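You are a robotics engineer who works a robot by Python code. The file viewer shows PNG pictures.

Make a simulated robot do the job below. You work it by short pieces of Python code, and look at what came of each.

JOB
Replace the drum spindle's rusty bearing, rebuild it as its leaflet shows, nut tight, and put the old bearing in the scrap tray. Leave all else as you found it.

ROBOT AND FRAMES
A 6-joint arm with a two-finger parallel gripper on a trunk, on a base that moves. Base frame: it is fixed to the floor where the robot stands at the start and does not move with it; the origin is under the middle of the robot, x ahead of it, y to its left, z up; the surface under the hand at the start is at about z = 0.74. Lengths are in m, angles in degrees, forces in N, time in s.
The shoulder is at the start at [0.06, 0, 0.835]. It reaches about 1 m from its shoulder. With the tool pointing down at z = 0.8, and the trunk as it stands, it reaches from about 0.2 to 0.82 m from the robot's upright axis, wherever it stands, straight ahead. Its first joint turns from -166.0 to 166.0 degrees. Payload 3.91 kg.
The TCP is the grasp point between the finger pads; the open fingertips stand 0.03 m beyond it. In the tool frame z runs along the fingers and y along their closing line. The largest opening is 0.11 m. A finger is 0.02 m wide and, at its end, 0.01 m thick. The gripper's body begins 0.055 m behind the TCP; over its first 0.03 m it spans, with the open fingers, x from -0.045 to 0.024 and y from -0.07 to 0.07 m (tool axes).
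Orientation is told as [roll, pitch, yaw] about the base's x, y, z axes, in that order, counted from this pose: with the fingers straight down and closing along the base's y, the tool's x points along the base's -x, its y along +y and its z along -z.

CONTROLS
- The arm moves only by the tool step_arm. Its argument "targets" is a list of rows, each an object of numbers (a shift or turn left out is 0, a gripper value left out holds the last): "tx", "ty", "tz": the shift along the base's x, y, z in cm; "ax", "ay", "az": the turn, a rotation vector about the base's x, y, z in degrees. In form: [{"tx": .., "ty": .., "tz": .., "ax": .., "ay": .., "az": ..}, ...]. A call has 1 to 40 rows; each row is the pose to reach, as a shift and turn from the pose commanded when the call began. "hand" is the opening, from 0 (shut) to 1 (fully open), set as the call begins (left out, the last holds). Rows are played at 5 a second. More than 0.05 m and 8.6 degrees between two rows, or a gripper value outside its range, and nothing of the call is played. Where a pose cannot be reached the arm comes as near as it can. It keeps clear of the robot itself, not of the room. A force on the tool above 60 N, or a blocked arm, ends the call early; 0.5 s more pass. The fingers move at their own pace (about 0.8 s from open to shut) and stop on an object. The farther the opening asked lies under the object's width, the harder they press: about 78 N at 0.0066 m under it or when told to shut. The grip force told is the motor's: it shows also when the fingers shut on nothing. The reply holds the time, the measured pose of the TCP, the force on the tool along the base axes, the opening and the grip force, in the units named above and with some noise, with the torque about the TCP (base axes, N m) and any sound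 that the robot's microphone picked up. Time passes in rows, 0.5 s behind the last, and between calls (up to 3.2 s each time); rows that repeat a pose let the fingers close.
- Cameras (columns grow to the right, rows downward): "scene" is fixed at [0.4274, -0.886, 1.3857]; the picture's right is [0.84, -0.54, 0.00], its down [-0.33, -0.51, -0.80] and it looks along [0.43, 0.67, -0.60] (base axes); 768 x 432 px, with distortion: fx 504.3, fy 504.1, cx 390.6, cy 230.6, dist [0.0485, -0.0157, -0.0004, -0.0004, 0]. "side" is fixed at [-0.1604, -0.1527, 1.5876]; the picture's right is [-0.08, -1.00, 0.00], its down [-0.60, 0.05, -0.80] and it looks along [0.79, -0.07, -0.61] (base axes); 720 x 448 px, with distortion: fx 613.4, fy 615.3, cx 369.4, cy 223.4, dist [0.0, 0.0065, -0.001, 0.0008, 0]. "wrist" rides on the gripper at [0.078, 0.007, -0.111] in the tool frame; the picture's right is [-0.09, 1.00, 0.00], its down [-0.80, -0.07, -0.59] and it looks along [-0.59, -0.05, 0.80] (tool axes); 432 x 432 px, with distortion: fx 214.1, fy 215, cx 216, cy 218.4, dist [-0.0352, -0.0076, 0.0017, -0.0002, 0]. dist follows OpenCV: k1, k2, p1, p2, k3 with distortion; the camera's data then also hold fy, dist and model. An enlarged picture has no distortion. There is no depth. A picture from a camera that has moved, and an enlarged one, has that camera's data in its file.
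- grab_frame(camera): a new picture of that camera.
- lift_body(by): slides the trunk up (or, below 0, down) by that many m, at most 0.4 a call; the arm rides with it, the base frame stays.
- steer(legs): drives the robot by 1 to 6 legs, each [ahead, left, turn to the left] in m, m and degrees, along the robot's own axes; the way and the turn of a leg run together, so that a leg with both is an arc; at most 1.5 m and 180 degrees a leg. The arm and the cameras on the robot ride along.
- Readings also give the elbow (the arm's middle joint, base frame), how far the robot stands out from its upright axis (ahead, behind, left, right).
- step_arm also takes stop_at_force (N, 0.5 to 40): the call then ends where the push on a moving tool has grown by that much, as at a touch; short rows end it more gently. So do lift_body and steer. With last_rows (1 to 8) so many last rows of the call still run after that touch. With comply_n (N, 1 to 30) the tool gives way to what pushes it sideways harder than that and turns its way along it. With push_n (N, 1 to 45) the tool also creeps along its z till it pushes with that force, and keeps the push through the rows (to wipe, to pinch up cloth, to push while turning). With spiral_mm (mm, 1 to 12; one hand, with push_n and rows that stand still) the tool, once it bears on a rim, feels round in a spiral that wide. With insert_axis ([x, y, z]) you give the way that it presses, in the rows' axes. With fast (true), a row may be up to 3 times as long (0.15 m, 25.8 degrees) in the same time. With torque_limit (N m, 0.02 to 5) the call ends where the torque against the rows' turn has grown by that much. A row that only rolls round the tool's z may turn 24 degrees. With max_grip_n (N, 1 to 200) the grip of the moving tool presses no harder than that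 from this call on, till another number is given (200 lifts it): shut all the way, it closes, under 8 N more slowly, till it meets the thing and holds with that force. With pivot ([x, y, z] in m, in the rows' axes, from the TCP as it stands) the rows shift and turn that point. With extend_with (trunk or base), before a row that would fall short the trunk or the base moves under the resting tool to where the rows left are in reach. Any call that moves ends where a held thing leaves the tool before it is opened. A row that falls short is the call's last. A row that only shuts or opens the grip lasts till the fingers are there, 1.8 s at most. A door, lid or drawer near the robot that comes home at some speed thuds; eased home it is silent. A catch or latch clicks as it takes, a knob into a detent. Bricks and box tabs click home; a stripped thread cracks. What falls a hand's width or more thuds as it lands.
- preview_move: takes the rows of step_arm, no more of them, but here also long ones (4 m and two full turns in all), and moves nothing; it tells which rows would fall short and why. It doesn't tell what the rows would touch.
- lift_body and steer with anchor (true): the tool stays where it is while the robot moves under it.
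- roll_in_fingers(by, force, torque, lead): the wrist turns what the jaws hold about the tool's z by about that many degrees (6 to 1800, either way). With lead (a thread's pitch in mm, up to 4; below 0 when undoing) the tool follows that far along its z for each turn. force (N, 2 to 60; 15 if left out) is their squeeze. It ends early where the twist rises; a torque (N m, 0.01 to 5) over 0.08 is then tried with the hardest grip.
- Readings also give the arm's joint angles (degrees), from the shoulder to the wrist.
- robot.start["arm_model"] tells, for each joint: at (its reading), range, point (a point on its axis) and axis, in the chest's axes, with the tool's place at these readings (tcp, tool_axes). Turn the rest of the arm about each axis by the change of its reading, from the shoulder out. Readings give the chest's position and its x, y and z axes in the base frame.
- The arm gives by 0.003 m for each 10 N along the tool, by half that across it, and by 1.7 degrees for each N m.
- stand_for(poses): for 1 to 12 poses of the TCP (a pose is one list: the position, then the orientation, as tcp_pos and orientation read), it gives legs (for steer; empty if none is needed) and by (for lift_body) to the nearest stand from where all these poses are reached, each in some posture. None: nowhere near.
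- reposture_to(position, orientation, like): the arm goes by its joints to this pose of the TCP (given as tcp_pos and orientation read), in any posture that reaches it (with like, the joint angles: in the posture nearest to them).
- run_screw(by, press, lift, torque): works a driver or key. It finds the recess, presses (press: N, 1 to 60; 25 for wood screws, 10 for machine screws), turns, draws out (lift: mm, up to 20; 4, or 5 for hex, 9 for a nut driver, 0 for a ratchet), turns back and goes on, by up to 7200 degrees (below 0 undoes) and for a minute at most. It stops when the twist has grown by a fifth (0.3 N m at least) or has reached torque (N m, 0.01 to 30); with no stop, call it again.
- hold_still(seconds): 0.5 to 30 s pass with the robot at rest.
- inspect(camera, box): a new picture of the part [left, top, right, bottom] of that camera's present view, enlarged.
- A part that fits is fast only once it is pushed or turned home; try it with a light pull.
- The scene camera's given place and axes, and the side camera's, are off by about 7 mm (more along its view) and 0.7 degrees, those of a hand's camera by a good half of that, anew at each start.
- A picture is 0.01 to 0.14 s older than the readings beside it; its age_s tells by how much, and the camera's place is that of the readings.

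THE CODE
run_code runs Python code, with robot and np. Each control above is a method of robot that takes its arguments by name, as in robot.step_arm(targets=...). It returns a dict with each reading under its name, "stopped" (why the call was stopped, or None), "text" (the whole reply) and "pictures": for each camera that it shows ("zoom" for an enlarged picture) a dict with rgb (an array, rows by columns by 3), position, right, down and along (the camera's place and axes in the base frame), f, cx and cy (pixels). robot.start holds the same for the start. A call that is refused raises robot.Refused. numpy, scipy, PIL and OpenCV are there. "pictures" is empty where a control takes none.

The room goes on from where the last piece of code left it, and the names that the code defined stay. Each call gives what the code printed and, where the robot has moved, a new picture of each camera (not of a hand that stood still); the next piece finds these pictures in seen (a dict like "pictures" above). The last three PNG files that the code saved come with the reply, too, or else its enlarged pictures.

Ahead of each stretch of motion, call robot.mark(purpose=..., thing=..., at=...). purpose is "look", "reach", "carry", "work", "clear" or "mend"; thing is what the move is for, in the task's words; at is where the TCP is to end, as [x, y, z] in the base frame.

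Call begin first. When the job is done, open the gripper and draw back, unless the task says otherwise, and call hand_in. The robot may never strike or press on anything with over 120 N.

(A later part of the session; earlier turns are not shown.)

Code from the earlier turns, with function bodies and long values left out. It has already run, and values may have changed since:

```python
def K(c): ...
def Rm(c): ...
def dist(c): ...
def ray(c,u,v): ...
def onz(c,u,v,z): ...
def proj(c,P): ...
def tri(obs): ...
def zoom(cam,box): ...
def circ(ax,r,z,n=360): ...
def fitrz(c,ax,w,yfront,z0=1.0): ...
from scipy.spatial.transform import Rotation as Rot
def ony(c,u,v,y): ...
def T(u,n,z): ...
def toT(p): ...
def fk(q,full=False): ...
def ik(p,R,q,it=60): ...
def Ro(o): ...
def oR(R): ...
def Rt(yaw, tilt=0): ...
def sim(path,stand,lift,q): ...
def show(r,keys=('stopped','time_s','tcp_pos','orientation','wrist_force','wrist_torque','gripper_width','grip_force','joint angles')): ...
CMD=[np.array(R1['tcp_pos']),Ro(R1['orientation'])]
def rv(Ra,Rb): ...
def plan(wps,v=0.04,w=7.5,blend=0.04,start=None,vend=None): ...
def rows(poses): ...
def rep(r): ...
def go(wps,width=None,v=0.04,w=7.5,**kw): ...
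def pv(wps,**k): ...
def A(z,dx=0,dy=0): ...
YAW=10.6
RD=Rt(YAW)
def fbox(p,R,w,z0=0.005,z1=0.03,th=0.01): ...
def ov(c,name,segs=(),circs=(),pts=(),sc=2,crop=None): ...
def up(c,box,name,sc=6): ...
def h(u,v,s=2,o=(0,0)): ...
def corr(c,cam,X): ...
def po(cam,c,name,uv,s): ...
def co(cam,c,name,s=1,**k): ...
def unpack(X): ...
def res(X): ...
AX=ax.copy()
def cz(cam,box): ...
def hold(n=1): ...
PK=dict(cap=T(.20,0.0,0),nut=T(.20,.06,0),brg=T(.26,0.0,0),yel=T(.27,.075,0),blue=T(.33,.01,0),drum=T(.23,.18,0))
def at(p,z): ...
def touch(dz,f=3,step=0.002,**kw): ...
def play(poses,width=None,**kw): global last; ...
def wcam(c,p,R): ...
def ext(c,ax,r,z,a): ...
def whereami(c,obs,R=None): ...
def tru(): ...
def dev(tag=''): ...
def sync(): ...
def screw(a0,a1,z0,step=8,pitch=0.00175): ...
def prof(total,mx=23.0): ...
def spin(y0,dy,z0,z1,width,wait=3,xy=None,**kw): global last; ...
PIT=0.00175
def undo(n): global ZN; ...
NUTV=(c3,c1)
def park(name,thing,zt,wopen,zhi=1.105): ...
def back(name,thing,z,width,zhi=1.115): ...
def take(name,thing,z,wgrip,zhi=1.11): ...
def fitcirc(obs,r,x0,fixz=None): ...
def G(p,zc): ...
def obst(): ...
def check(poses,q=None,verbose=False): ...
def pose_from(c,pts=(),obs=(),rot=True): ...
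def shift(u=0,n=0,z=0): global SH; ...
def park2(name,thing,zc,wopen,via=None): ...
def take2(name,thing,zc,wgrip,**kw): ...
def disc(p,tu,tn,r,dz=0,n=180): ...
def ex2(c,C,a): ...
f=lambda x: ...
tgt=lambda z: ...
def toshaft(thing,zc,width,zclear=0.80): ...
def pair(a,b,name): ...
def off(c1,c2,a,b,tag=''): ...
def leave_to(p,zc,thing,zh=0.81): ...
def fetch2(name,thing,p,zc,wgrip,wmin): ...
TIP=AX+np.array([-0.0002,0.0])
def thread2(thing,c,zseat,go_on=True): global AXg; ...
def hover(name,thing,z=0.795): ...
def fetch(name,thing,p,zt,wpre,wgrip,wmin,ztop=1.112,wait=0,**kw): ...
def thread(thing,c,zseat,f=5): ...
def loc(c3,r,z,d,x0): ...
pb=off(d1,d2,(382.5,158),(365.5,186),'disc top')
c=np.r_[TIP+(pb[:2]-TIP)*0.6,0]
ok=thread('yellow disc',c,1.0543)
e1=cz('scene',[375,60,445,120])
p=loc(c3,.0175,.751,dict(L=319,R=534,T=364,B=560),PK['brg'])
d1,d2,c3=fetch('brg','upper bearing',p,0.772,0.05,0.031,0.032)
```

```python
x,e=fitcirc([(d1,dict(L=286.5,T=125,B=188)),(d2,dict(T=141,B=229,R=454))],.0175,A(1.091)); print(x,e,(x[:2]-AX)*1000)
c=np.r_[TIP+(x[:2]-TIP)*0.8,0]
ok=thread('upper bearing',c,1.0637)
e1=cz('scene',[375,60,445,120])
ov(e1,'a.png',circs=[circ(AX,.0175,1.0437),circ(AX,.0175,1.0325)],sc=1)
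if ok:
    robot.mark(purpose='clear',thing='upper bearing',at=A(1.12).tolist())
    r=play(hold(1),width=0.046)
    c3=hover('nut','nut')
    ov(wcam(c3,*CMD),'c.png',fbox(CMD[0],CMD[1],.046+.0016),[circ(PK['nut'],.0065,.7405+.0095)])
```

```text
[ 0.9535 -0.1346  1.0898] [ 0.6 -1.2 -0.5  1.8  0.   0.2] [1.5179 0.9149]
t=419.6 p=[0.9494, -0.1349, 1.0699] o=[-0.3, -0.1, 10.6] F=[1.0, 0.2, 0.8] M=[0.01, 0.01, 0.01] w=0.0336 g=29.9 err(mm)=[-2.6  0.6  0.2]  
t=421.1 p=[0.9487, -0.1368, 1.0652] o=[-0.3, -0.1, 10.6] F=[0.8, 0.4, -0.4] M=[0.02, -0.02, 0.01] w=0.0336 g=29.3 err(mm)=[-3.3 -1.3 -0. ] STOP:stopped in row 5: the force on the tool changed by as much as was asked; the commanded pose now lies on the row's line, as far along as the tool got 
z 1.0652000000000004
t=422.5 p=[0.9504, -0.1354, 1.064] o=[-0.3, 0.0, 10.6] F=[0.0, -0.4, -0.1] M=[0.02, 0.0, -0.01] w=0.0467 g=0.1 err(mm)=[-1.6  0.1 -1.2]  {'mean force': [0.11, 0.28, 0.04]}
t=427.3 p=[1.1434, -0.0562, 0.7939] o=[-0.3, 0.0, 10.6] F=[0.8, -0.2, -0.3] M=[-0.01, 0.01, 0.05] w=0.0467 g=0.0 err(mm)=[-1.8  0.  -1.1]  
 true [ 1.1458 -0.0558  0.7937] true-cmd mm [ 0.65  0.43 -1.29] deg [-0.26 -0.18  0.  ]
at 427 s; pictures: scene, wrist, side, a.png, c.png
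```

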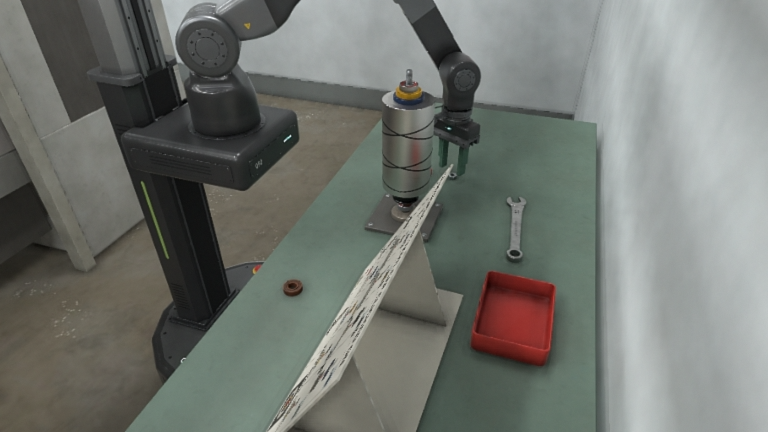

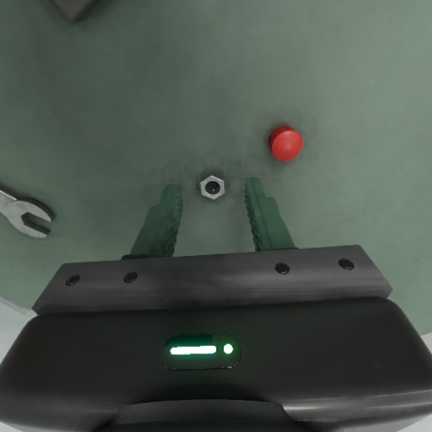

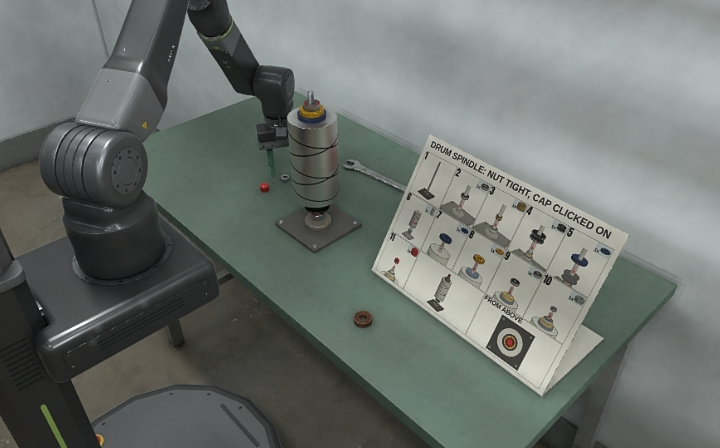

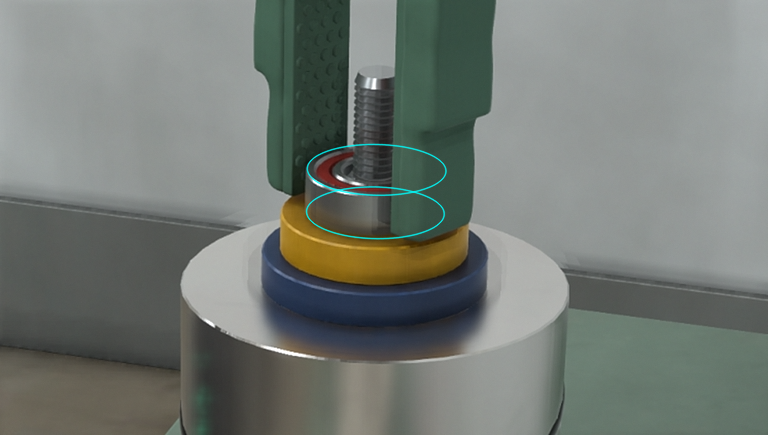

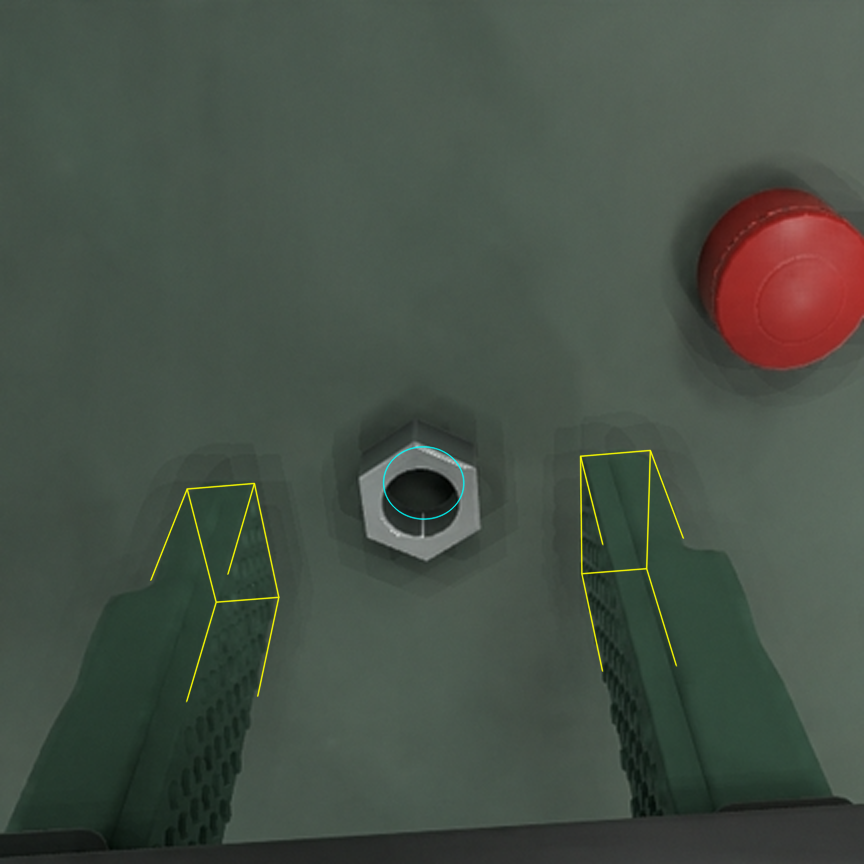

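```python
CMD[0]=CMD[0]+np.array([-0.0012,0,-0.001]); CMD[1]=Rot.from_rotvec(np.radians([-0.25,-0.1,0])).as_matrix()@RD
p=loc(c3,.0066,.750,dict(L=380,R=461,T=469,B=539),PK['nut'])
d1,d2,c3=fetch('nut','nut',p,0.7715,0.036,0.0155,0.017,ztop=1.108)
d1=cz('scene',[392,50,426,84]); d2=cz('side',[296,74,326,104]); c4=cz('wrist',[170,150,260,240])
pair(NUTV[0],c4,'c.png'); ov(d1,'a.png',sc=1); ov(d2,'b.png',sc=1)
```

```text
loc [ 1.1475 -0.0566] [ 0.  -0.  -0.4  0.5] [ 2.3062 -0.3254]
t=428.7 p=[1.1464, -0.0559, 0.7727] o=[-0.3, 0.1, 10.6] F=[0.0, -0.6, -0.4] M=[0.02, 0.0, 0.0] w=0.0366 g=0.1 err(mm)=[-1.1  0.7  1.2]  
t=429.9 p=[1.1462, -0.0567, 0.7732] o=[-0.1, 0.0, 10.6] F=[1.3, 0.1, 2.1] M=[-0.01, -0.03, 0.0] w=0.0181 g=30.5 err(mm)=[-1.3 -0.1  1.7]  {'mean force': [-0.02, -0.2, 0.6]}
t=434.8 p=[0.9526, -0.136, 1.1089] o=[0.0, 0.0, 10.6] F=[-0.8, 0.3, -0.4] M=[-0.02, -0.02, 0.0] w=0.0181 g=29.8 err(mm)=[ 0.6 -0.5  0.9]  
 true [ 0.953  -0.1359  1.1088] true-cmd mm [ 0.99 -0.46  0.81] deg [ 0.1  -0.01  0.05]
at 435 s; pictures: scene, wrist, side, c.png, a.png, b.png
```

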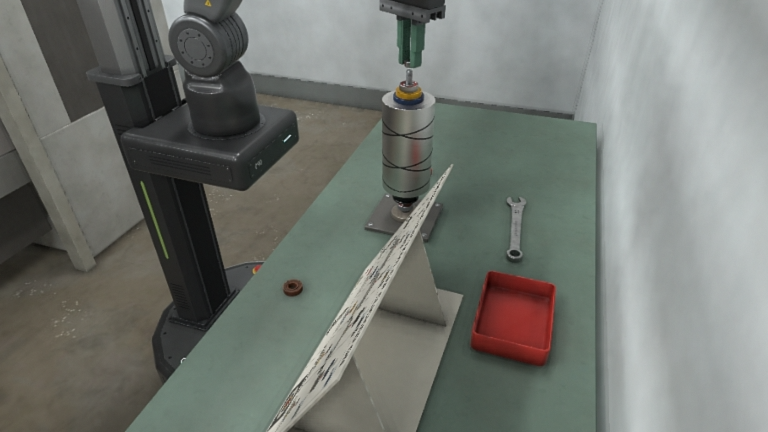

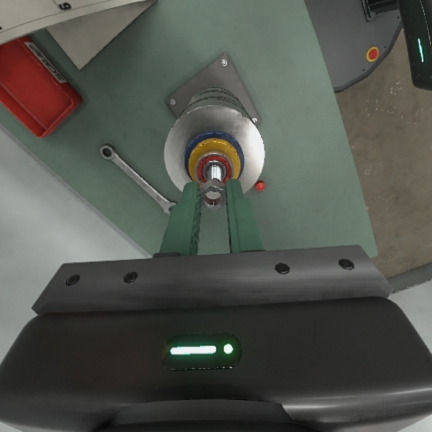

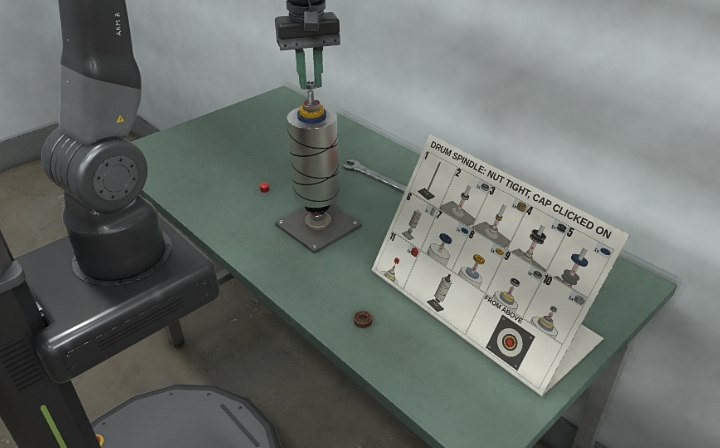

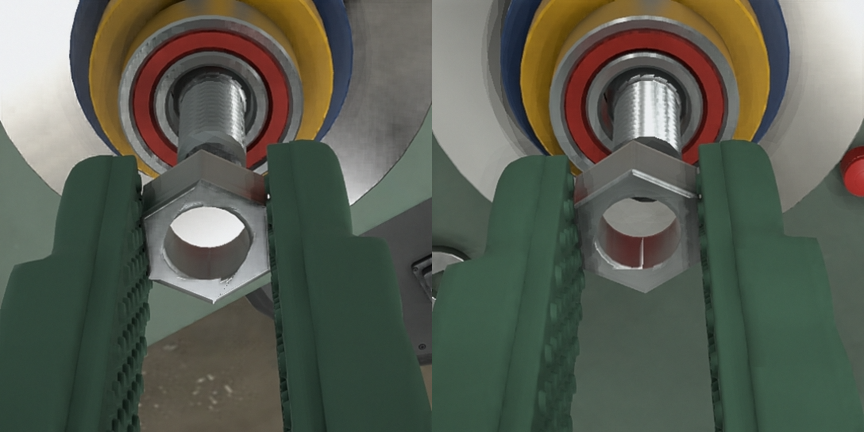

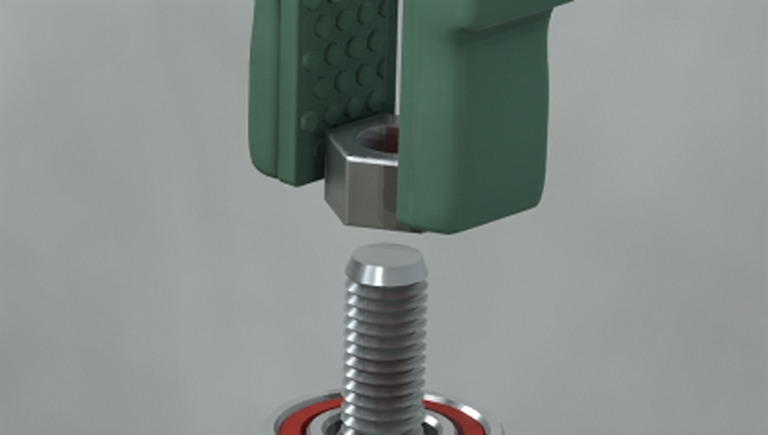

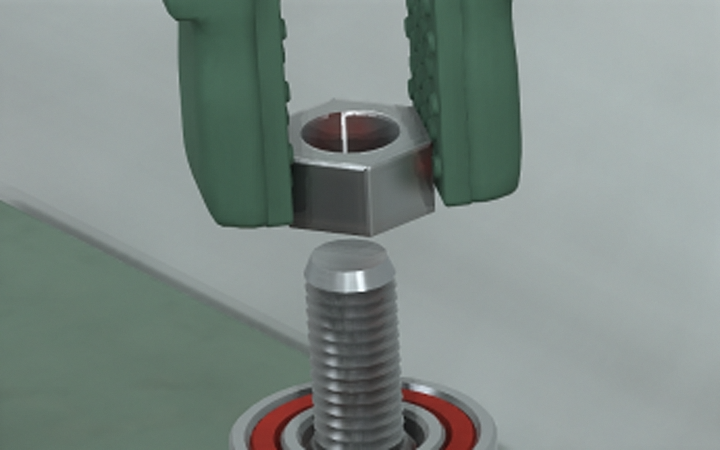

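```python
tip=off(d1,d2,(386.5,255),(350,256),'tip')
ct=off(d1,d2,(346,159),(369,168),'corner top'); cb=off(d1,d2,(346,225),(371,235),'corner bot')
xd=RD[:,0]
print('centre from corner',((ct+cb)/2-xd*0.0108)[:2]*1000-AX*1000)
x,e=fitcirc([(d1,dict(L=357,B=153)),(d2,dict(L=300,R=400,T=111,B=153))],.0064,A(1.087)); print(x,e,(x[:2]-AX)*1000)
cw=wcam(c4,*CMD); x2,e=fitcirc([(cw,dict(L=595-432,R=681-432,T=194,B=269))],.0064,AX.copy(),fixz=CMD[0][2]-0.0222); print('in hand',(x2-AX)*1000,e)
cw=wcam(NUTV[0],*CMD); x2,e=fitcirc([(cw,dict(L=165,R=251,T=204,B=279))],.0064,AX.copy(),fixz=CMD[0][2]-0.0205); print('earlier',(x2-AX)*1000,e)
```

```text
tip z 1.0687 xy off mm [-0.31 -0.1 ] u,n [-0.3  -0.12] miss 0.04
corner top z 1.0849 xy off mm [-9.84 -3.34] u,n [-9.75 -3.6 ] miss 0.2
corner bot z 1.0756 xy off mm [-9.4  -3.09] u,n [-9.25 -3.52] miss 0.16
centre from corner [ 0.9951 -1.2256]
[ 0.9533 -0.1365  1.085 ] [ 0.  -0.1 -0.1  0.1 -0.1  0.2] [ 1.3213 -1.0111]
in hand [-0.2707 -0.001 ] [ 0.5 -0.5  0.9 -1. ]
earlier [0.4156 0.3727] [ 0.2 -0.2  0.9 -1. ]
at 435 s; pictures: none, as the robot has not moved
```

```python
CMD[0][:2]+=np.array([0.0013,-0.0008])
robot.mark(purpose='carry',thing='nut',at=A(1.083).tolist())
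r=go([(A(1.1045),RD,0.002),(A(1.088),RD,0.003)],stop_at_force=4)
if not r['stopped']:
    r=touch(-0.010,f=3,step=0.0015); print(CMD[0])
d1=cz('scene',[392,56,426,90]); d2=cz('side',[296,80,326,110]); c4=cz('wrist',[170,150,260,240])
```

```text
t=437.1 p=[0.9482, -0.1357, 1.0867] o=[-0.1, -0.1, 10.6] F=[2.6, -1.2, 0.6] M=[-0.05, -0.02, 0.02] w=0.0181 g=30.5 err(mm)=[-3.8 -0.2 -1.3]  
t=438.3 p=[0.9504, -0.1363, 1.0847] o=[0.0, 0.0, 10.6] F=[0.9, 0.0, -0.8] M=[-0.06, -0.04, -0.02] w=0.0181 g=30.2 err(mm)=[-1.6 -0.8 -0. ] STOP:stopped in row 3: the force on the tool changed by as much as was asked; the commanded pose now lies on the row's line, as far along as the tool got 
[ 0.952  -0.1355  1.0847]
at 438 s; pictures: scene, wrist, side, 480_zoom.png, 481_zoom.png, 482_zoom.png
```

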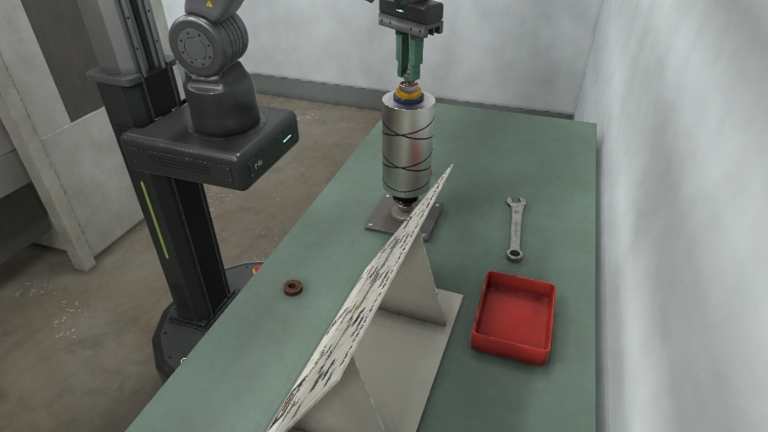

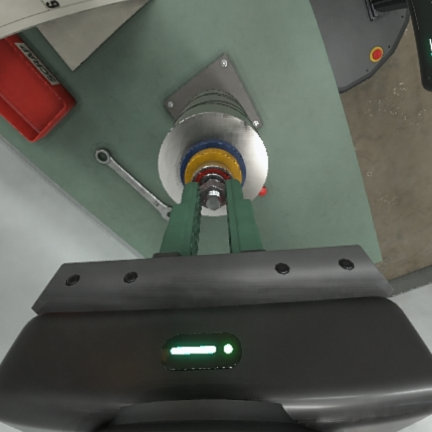

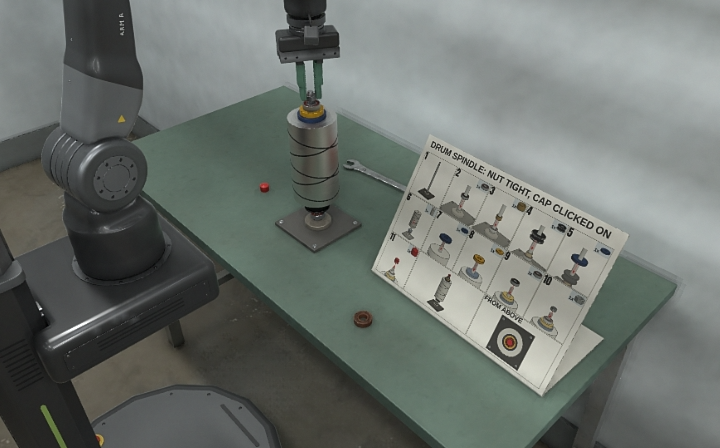

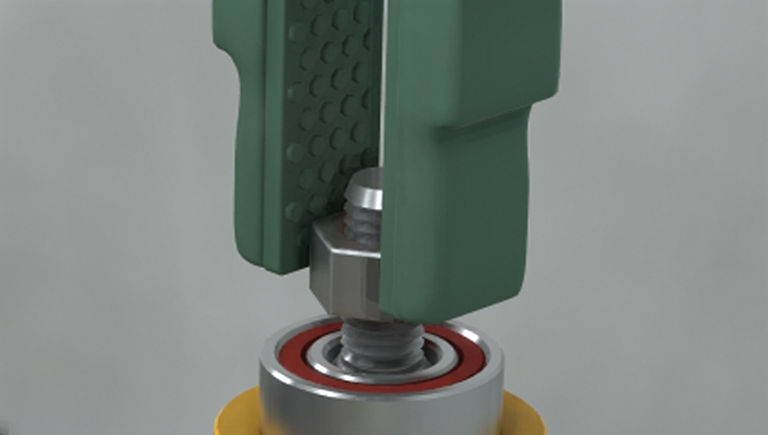

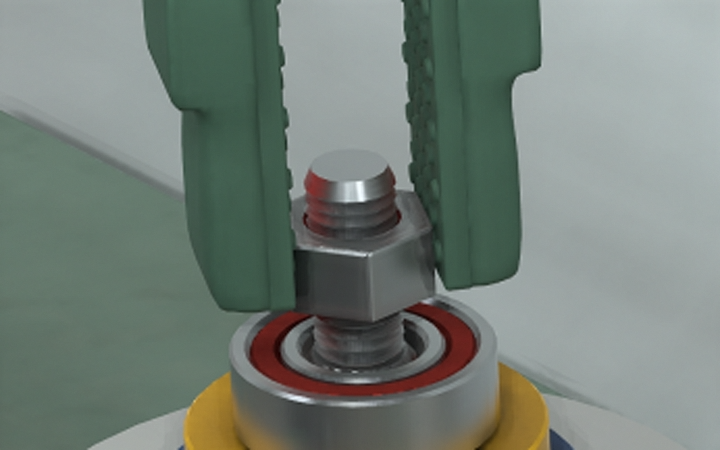

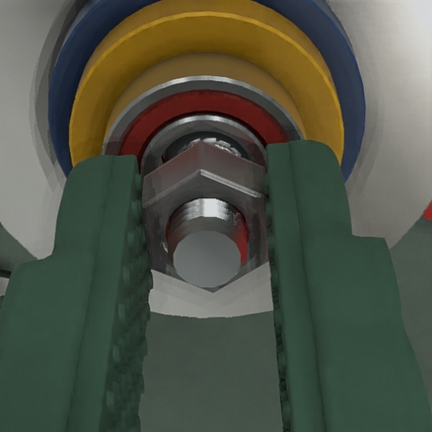

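```python
cb0=off(d1,d2,(333,317),(373,320),'corner bot')
CMD[0][:2]+=np.array([-0.0005,0.0001])
ZN=CMD[0][2]   # TCP height at which the nut bears no load
robot.mark(purpose='work',thing='nut',at=A(1.0765).tolist())
r=spin(YAW,-210,ZN-0.0012,ZN-0.0012-PIT*210/360,0.0155,wait=1,torque_limit=0.35); ZN-=PIT*210/360
d1=cz('scene',[392,56,426,90]); d2=cz('side',[296,80,326,110])
```

```text
corner bot z 1.0515 xy off mm [-10.17  -2.06] u,n [-9.2 -4.8] miss 0.26
t=441.2 p=[0.9528, -0.137, 1.0836] o=[-0.1, 0.2, 160.3] F=[6.0, -0.4, 1.0] M=[-0.08, -0.25, 0.02] w=0.0181 g=30.2 err(mm)=[ 0.8 -1.5  1.1]
at 441 s; pictures: scene, wrist, side, 485_zoom.png, 486_zoom.png
```

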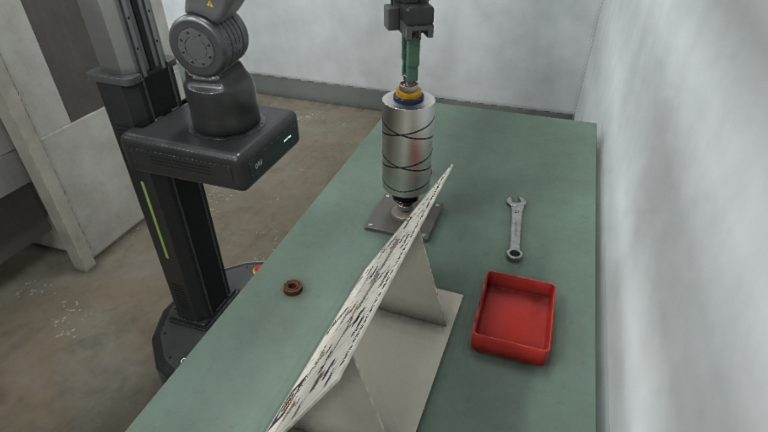

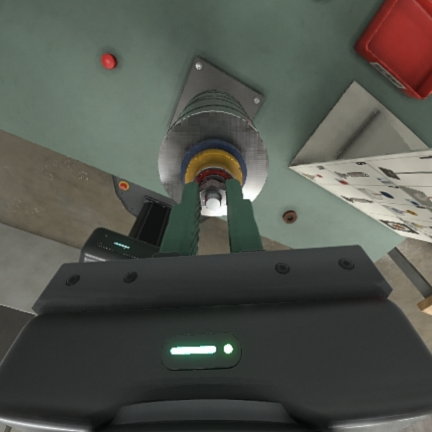

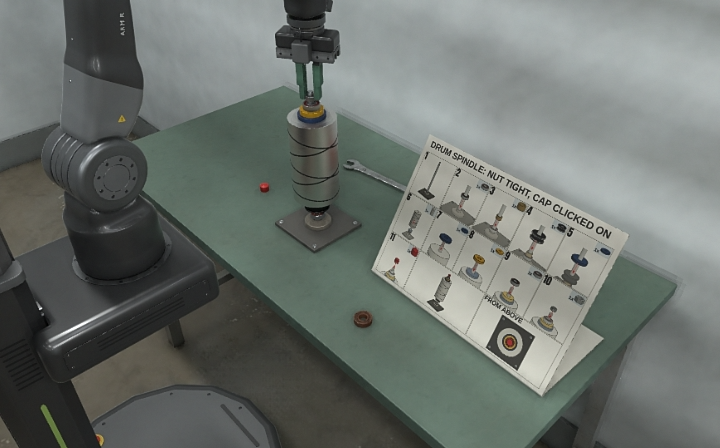

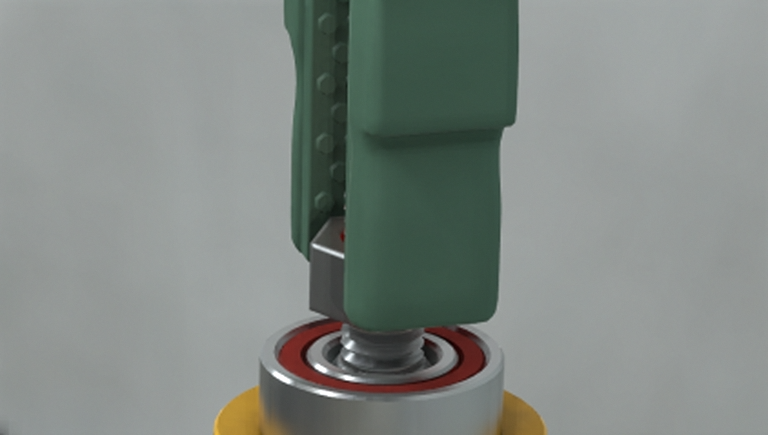

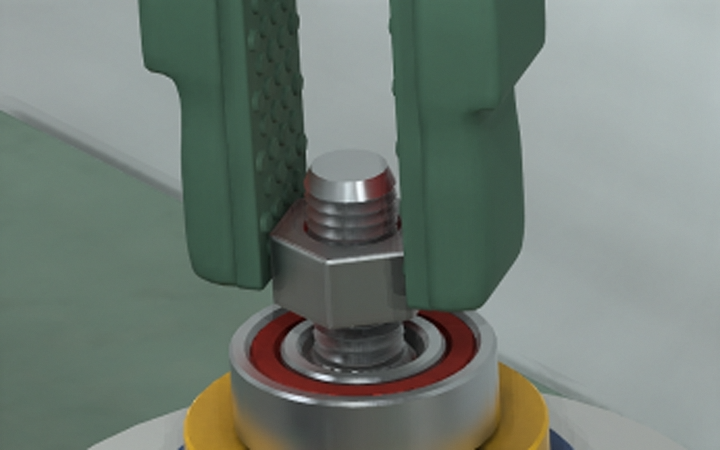

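```python
CMD[0][:2]+=np.array([-0.0007,0.0])
YN=YAW+90
def runon(n):
    global ZN
    for i in range(n):
        r=spin(YN-300,300,CMD[0][2],ZN-0.0003,0.029)
        r=spin(YN,-300,ZN-0.0003,ZN-0.0007-PIT*300/360,0.0158,torque_limit=0.3)
        if r['stopped']: print('stopped'); break
        ZN-=PIT*300/360
        F=np.array(r['wrist_force'])
        if F[2]>7: print('not following'); break
        CMD[0][:2]-=F[:2]*0.00008
    print('ZN',ZN)
runon(2)
d2=cz('side',[296,80,326,110]); c4=cz('wrist',[170,150,260,240])
```

```text
t=446.2 p=[0.9512, -0.1353, 1.0838] o=[-0.1, 0.2, 100.6] F=[-0.1, -0.2, 0.3] M=[-0.01, 0.0, 0.01] w=0.0293 g=0.1 err(mm)=[-0.8  0.2  0.4]  
t=450.8 p=[0.9517, -0.1346, 1.0837] o=[0.0, -0.2, 160.7] F=[-1.7, 0.8, 2.0] M=[0.01, -0.01, 0.0] w=0.0182 g=28.4 err(mm)=[-0.3  0.9  2.2]  
t=455.3 p=[0.9513, -0.1355, 1.0832] o=[0.2, -0.1, 100.8] F=[-0.4, 0.7, -0.2] M=[-0.01, 0.03, 0.0] w=0.0292 g=0.0 err(mm)=[-0.7 -0.   1.3]  
t=459.7 p=[0.9508, -0.1349, 1.0822] o=[0.2, -0.2, 160.6] F=[-1.0, -1.7, 2.2] M=[-0.05, 0.01, 0.0] w=0.0182 g=28.2 err(mm)=[-1.2  0.6  2.1]  
ZN 1.080776785714286
at 460 s; pictures: scene, wrist, side, 492_zoom.png, 493_zoom.png
```

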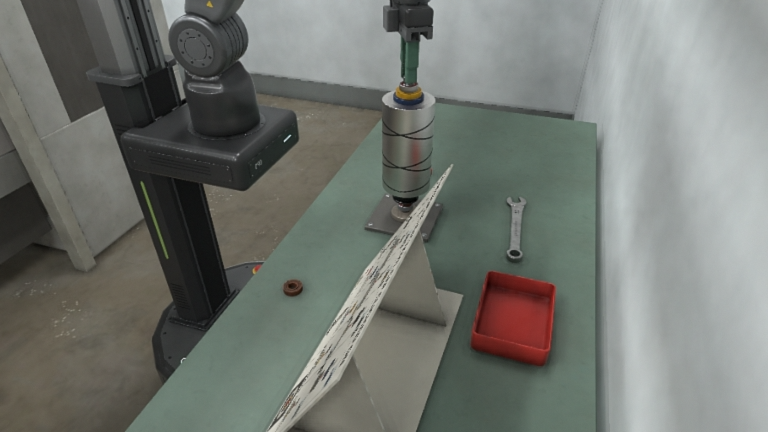

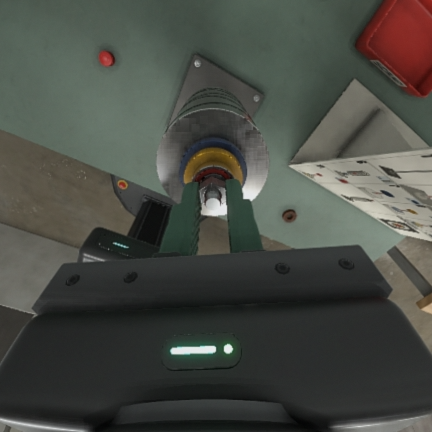

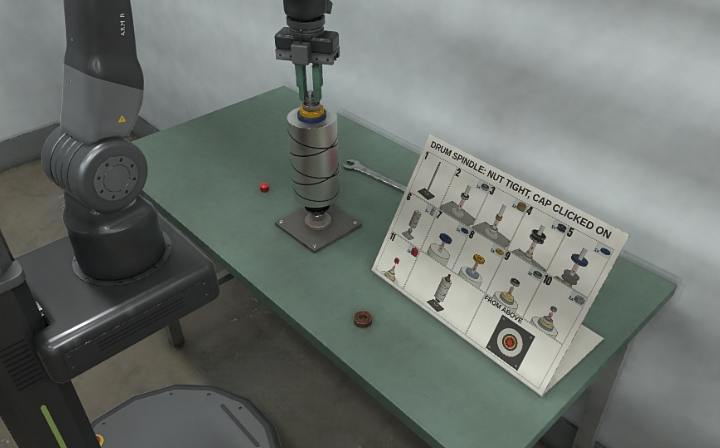

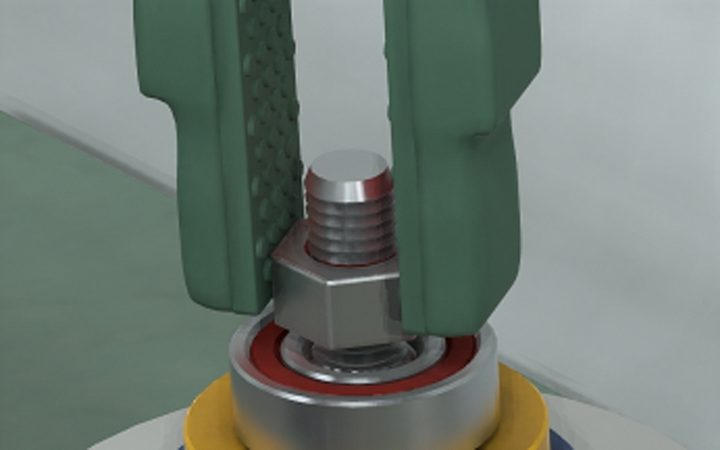

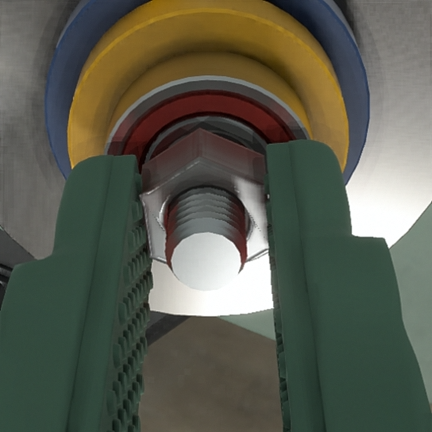

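```python
ZN-=0.002
runon(2)
d2=cz('side',[296,80,326,110]); d1=cz('scene',[392,60,426,94]); dev()
ov(d2,'b.png',fbox(CMD[0],CMD[1],.019),[circ(AX,.0175,1.0437)],sc=2)
```

```text
t=464.1 p=[0.9504, -0.1342, 1.0797] o=[0.1, 0.2, 100.9] F=[-0.6, -0.5, 0.6] M=[0.01, 0.03, -0.01] w=0.029 g=0.0 err(mm)=[-1.6  1.3  1.2]  
t=468.5 p=[0.9514, -0.1348, 1.0774] o=[0.2, 0.0, 160.6] F=[1.7, 0.4, 2.2] M=[0.0, -0.03, 0.05] w=0.0183 g=29.3 err(mm)=[-0.6  0.7  0.8]  
t=473.2 p=[0.9503, -0.1347, 1.0763] o=[-0.1, -0.1, 100.7] F=[-0.5, 0.3, 0.1] M=[0.02, 0.02, 0.0] w=0.0293 g=0.1 err(mm)=[-1.7  0.8 -0.7]  
t=477.6 p=[0.9526, -0.1365, 1.0755] o=[-0.1, 0.0, 160.7] F=[3.3, -1.3, 1.6] M=[0.01, -0.01, 0.02] w=0.0184 g=29.1 err(mm)=[ 0.6 -1.   0.3]  
ZN 1.0758601190476194
 true [ 0.9499 -0.1355  1.0764] true-cmd mm [-1.85 -0.09  1.28] deg [0.03 0.1  0.06]
at 478 s; pictures: scene, wrist, side, b.png
```

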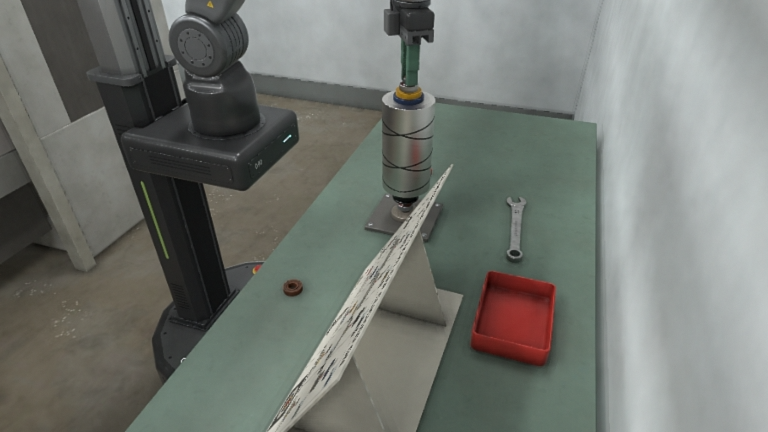

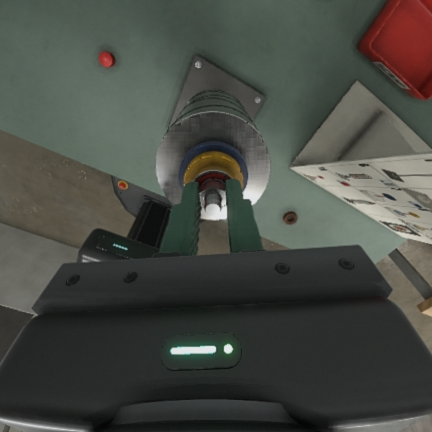

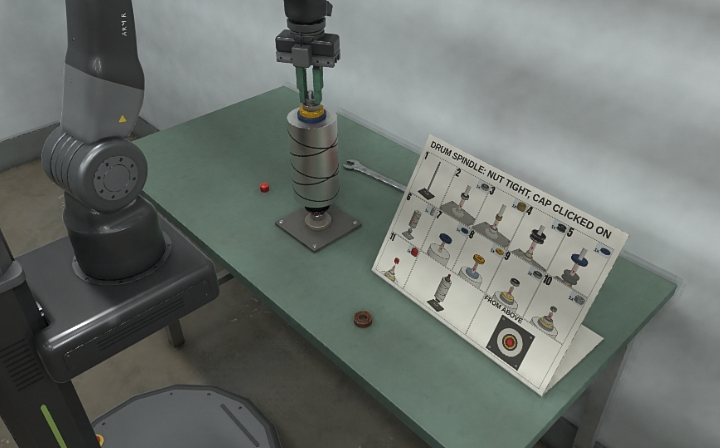

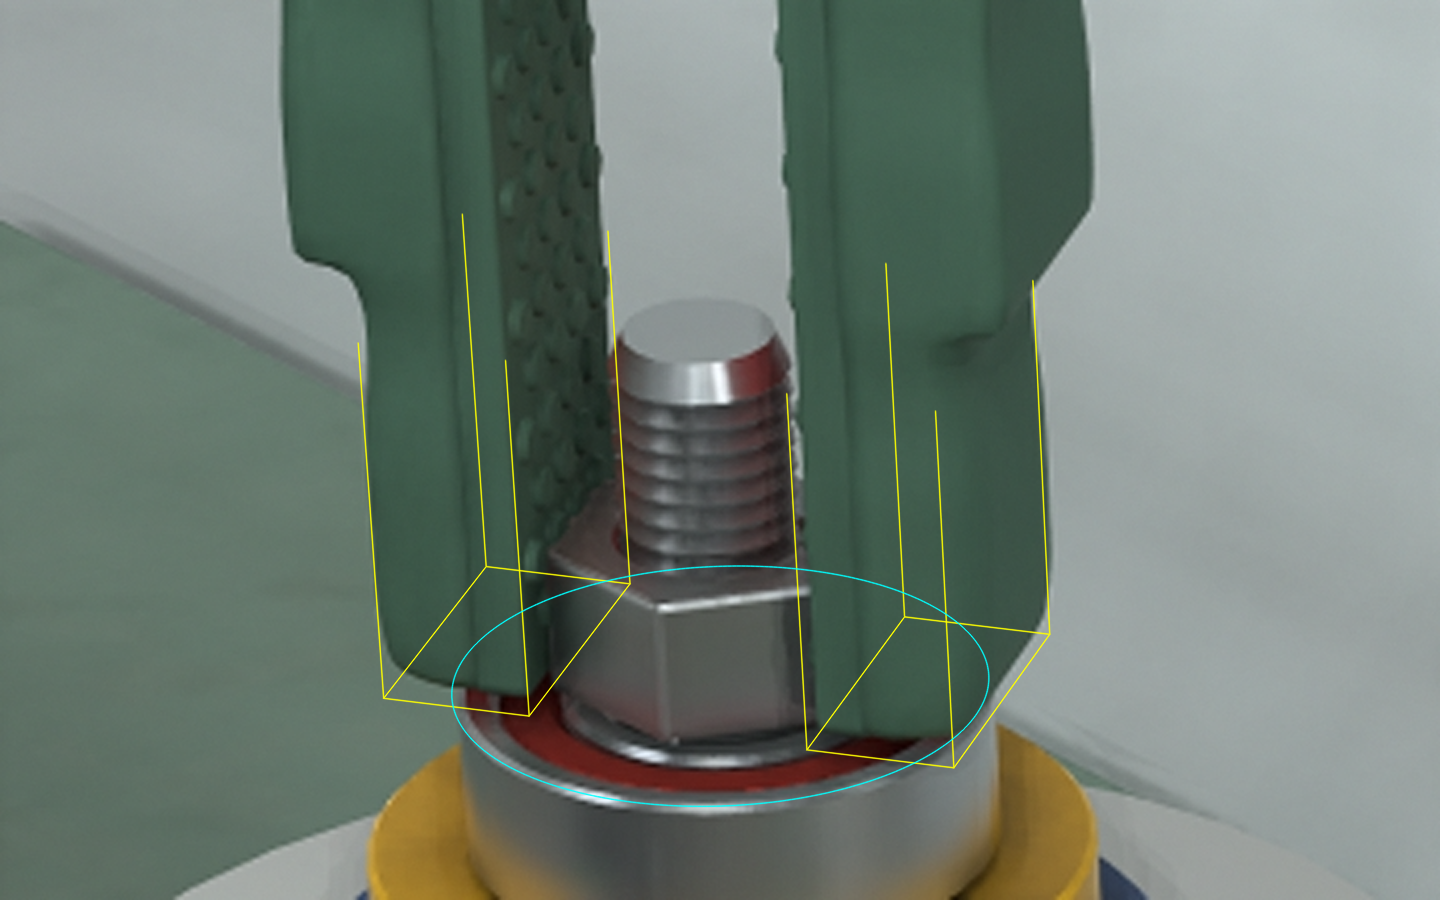

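```python
ZN=CMD[0][2]-0.0005
r=spin(YN-300,300,CMD[0][2],ZN,0.029)
ps=[(A(ZN),Rt(YN))]*3+[(A(ZN-PIT*a/360),Rt(YN-a)) for a in np.arange(6,175,6)]
r=play(ps,width=0.0,torque_limit=0.45)
print(oR(CMD[1]))
```

```text
t=482.1 p=[0.9503, -0.1344, 1.0751] o=[0.1, -0.3, 100.8] F=[-0.5, 0.0, 0.5] M=[-0.02, 0.01, -0.01] w=0.0291 g=0.0 err(mm)=[-1.7  1.1  0.4]  
t=484.4 p=[0.9522, -0.1355, 1.0755] o=[0.3, -0.1, 83.6] F=[0.7, 0.5, 0.4] M=[-0.06, -0.02, -0.48] w=0.0177 g=77.5 err(mm)=[ 0.2 -0.   0.9] STOP:stopped in row 7: the torque grew by the amount asked; the commanded pose is now the measured one 
[ 0.   0.  83.5]
at 484 s; pictures: scene, wrist, side
```

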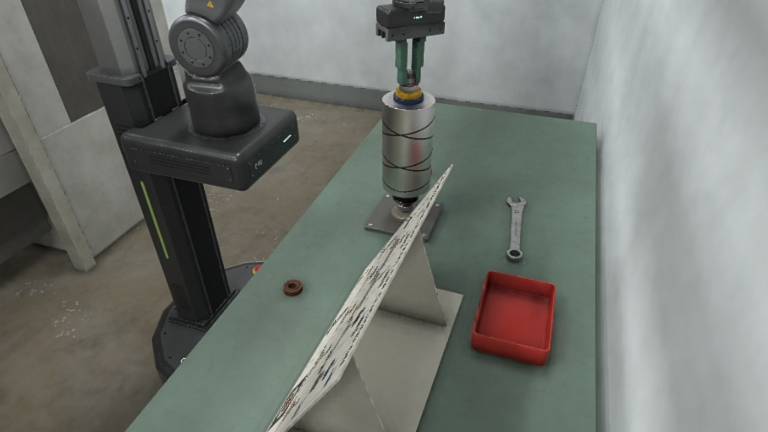

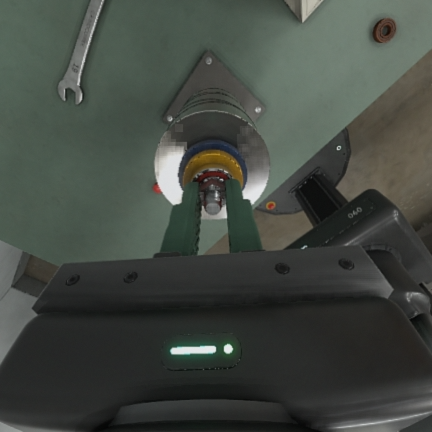

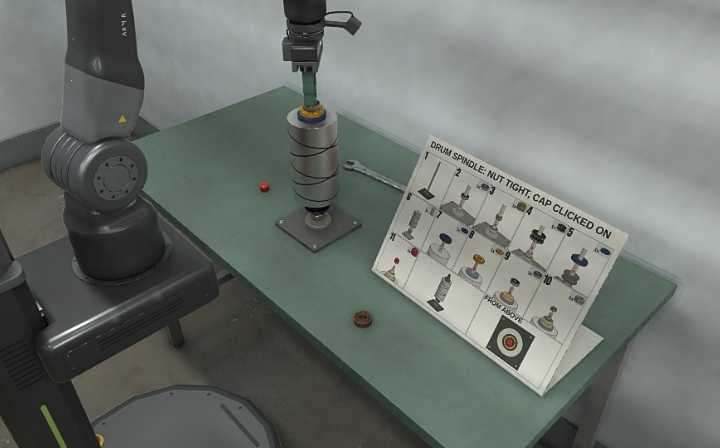

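```python
y0=oR(CMD[1])[2]; zz=CMD[0][2]
r=play([(A(zz),Rt(a)) for a in np.linspace(y0,69,7)[1:]]); 
c4=cz('wrist',[170,150,260,240])
```

```text
t=485.9 p=[0.9524, -0.1355, 1.0754] o=[0.1, -0.1, 71.8] F=[0.2, -0.6, 1.4] M=[-0.08, -0.03, 0.92] w=0.0178 g=78.2 err(mm)=[ 0.4 -0.   0.8]
at 486 s; pictures: scene, wrist, side, 507_zoom.png
```

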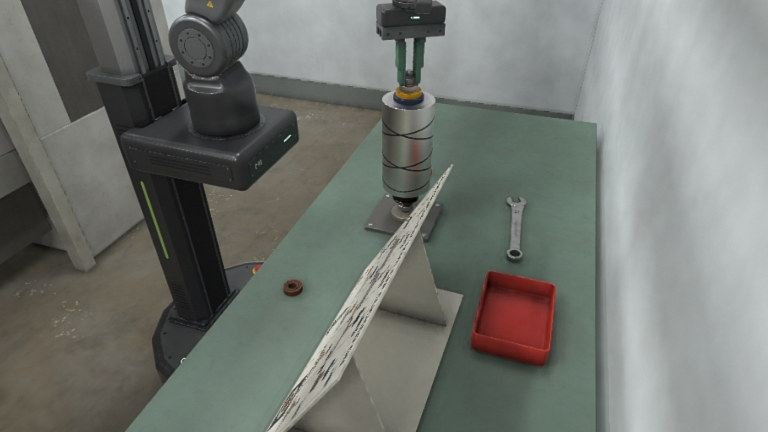

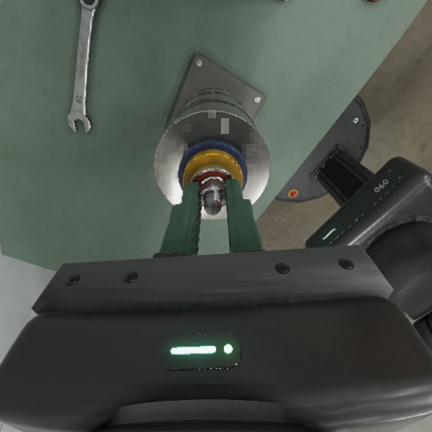

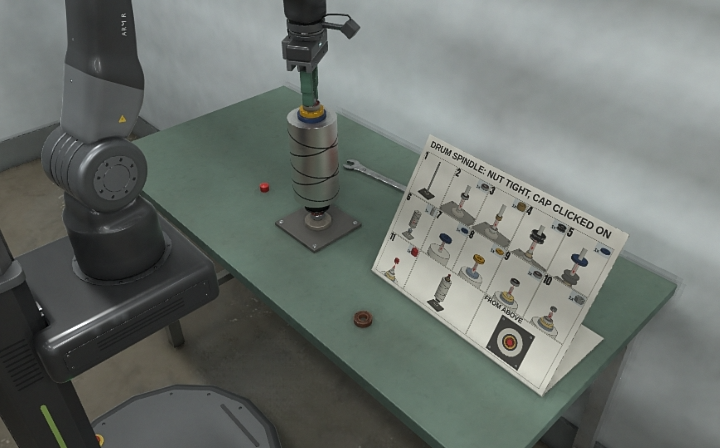

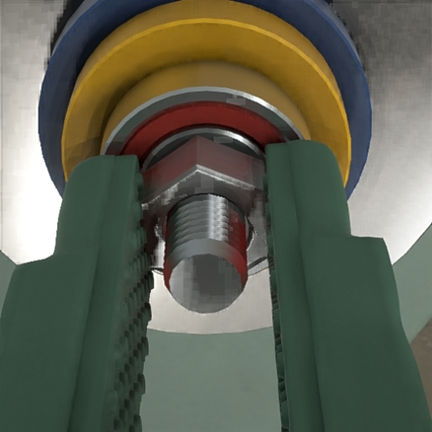

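```python
r=play([(A(zz),Rt(a)) for a in np.linspace(69,60,6)[1:]]); 
c4=cz('wrist',[170,150,260,240])
```

```text
t=487.2 p=[0.9529, -0.1352, 1.0757] o=[-0.1, 0.0, 63.1] F=[0.2, -2.0, 2.3] M=[0.04, 0.03, 1.04] w=0.0187 g=78.0 err(mm)=[0.9 0.3 1.1]
at 487 s; pictures: scene, wrist, side, 510_zoom.png
```

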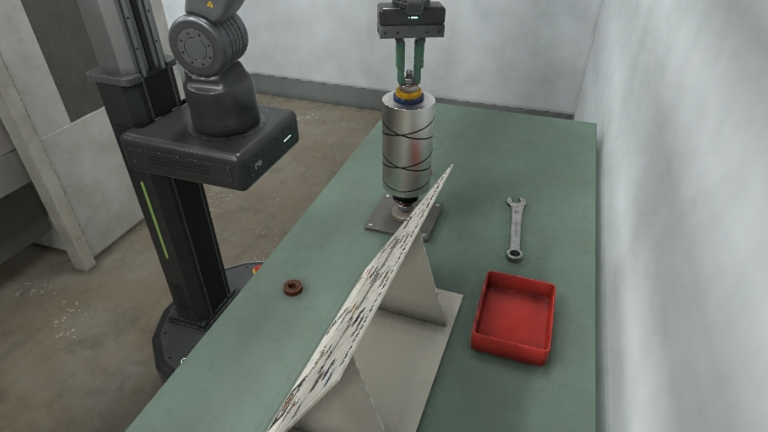

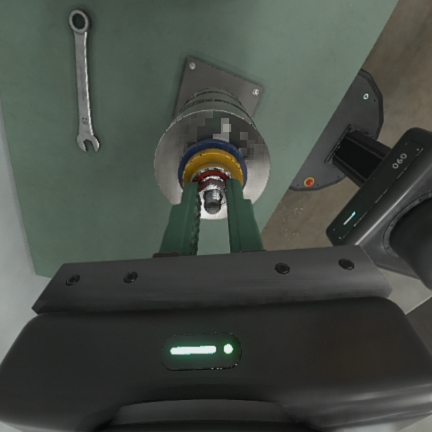

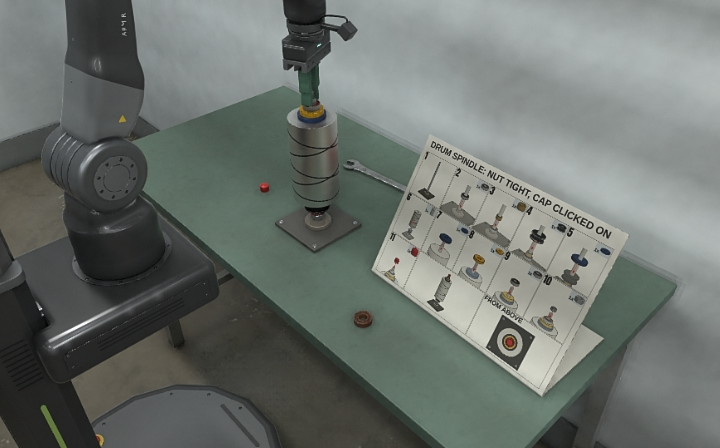

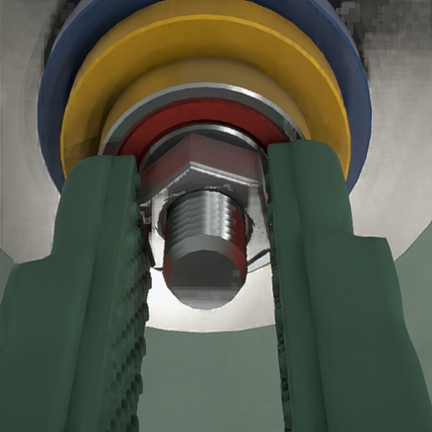

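```python
robot.mark(purpose='clear',thing='nut',at=A(1.125).tolist())
r=play(hold(3)+plan([(A(1.09),Rt(60),0.01),(A(1.125),Rt(55),0.02)]),width=0.04)
n1=cz('scene',[392,62,426,96]); n2=cz('side',[296,84,326,114]); n3=cz('wrist',[180,130,250,200])
def hexo(a,z,r=0.0109): return np.array([[AX[0]+r*np.cos(np.radians(a+60*k)),AX[1]+r*np.sin(np.radians(a+60*k)),z] for k in range(7)])
ov(n1,'a.png',circs=[hexo(10.6,1.0532)]); ov(n2,'b.png',circs=[hexo(10.6,1.0532)])
```

```text
t=489.6 p=[0.9513, -0.1353, 1.1258] o=[0.2, 0.0, 56.0] F=[-0.7, 1.0, 0.6] M=[0.0, 0.02, 0.0] w=0.0395 g=0.1 err(mm)=[-0.7  0.2  0.8]
at 490 s; pictures: scene, wrist, side, a.png, b.png
```

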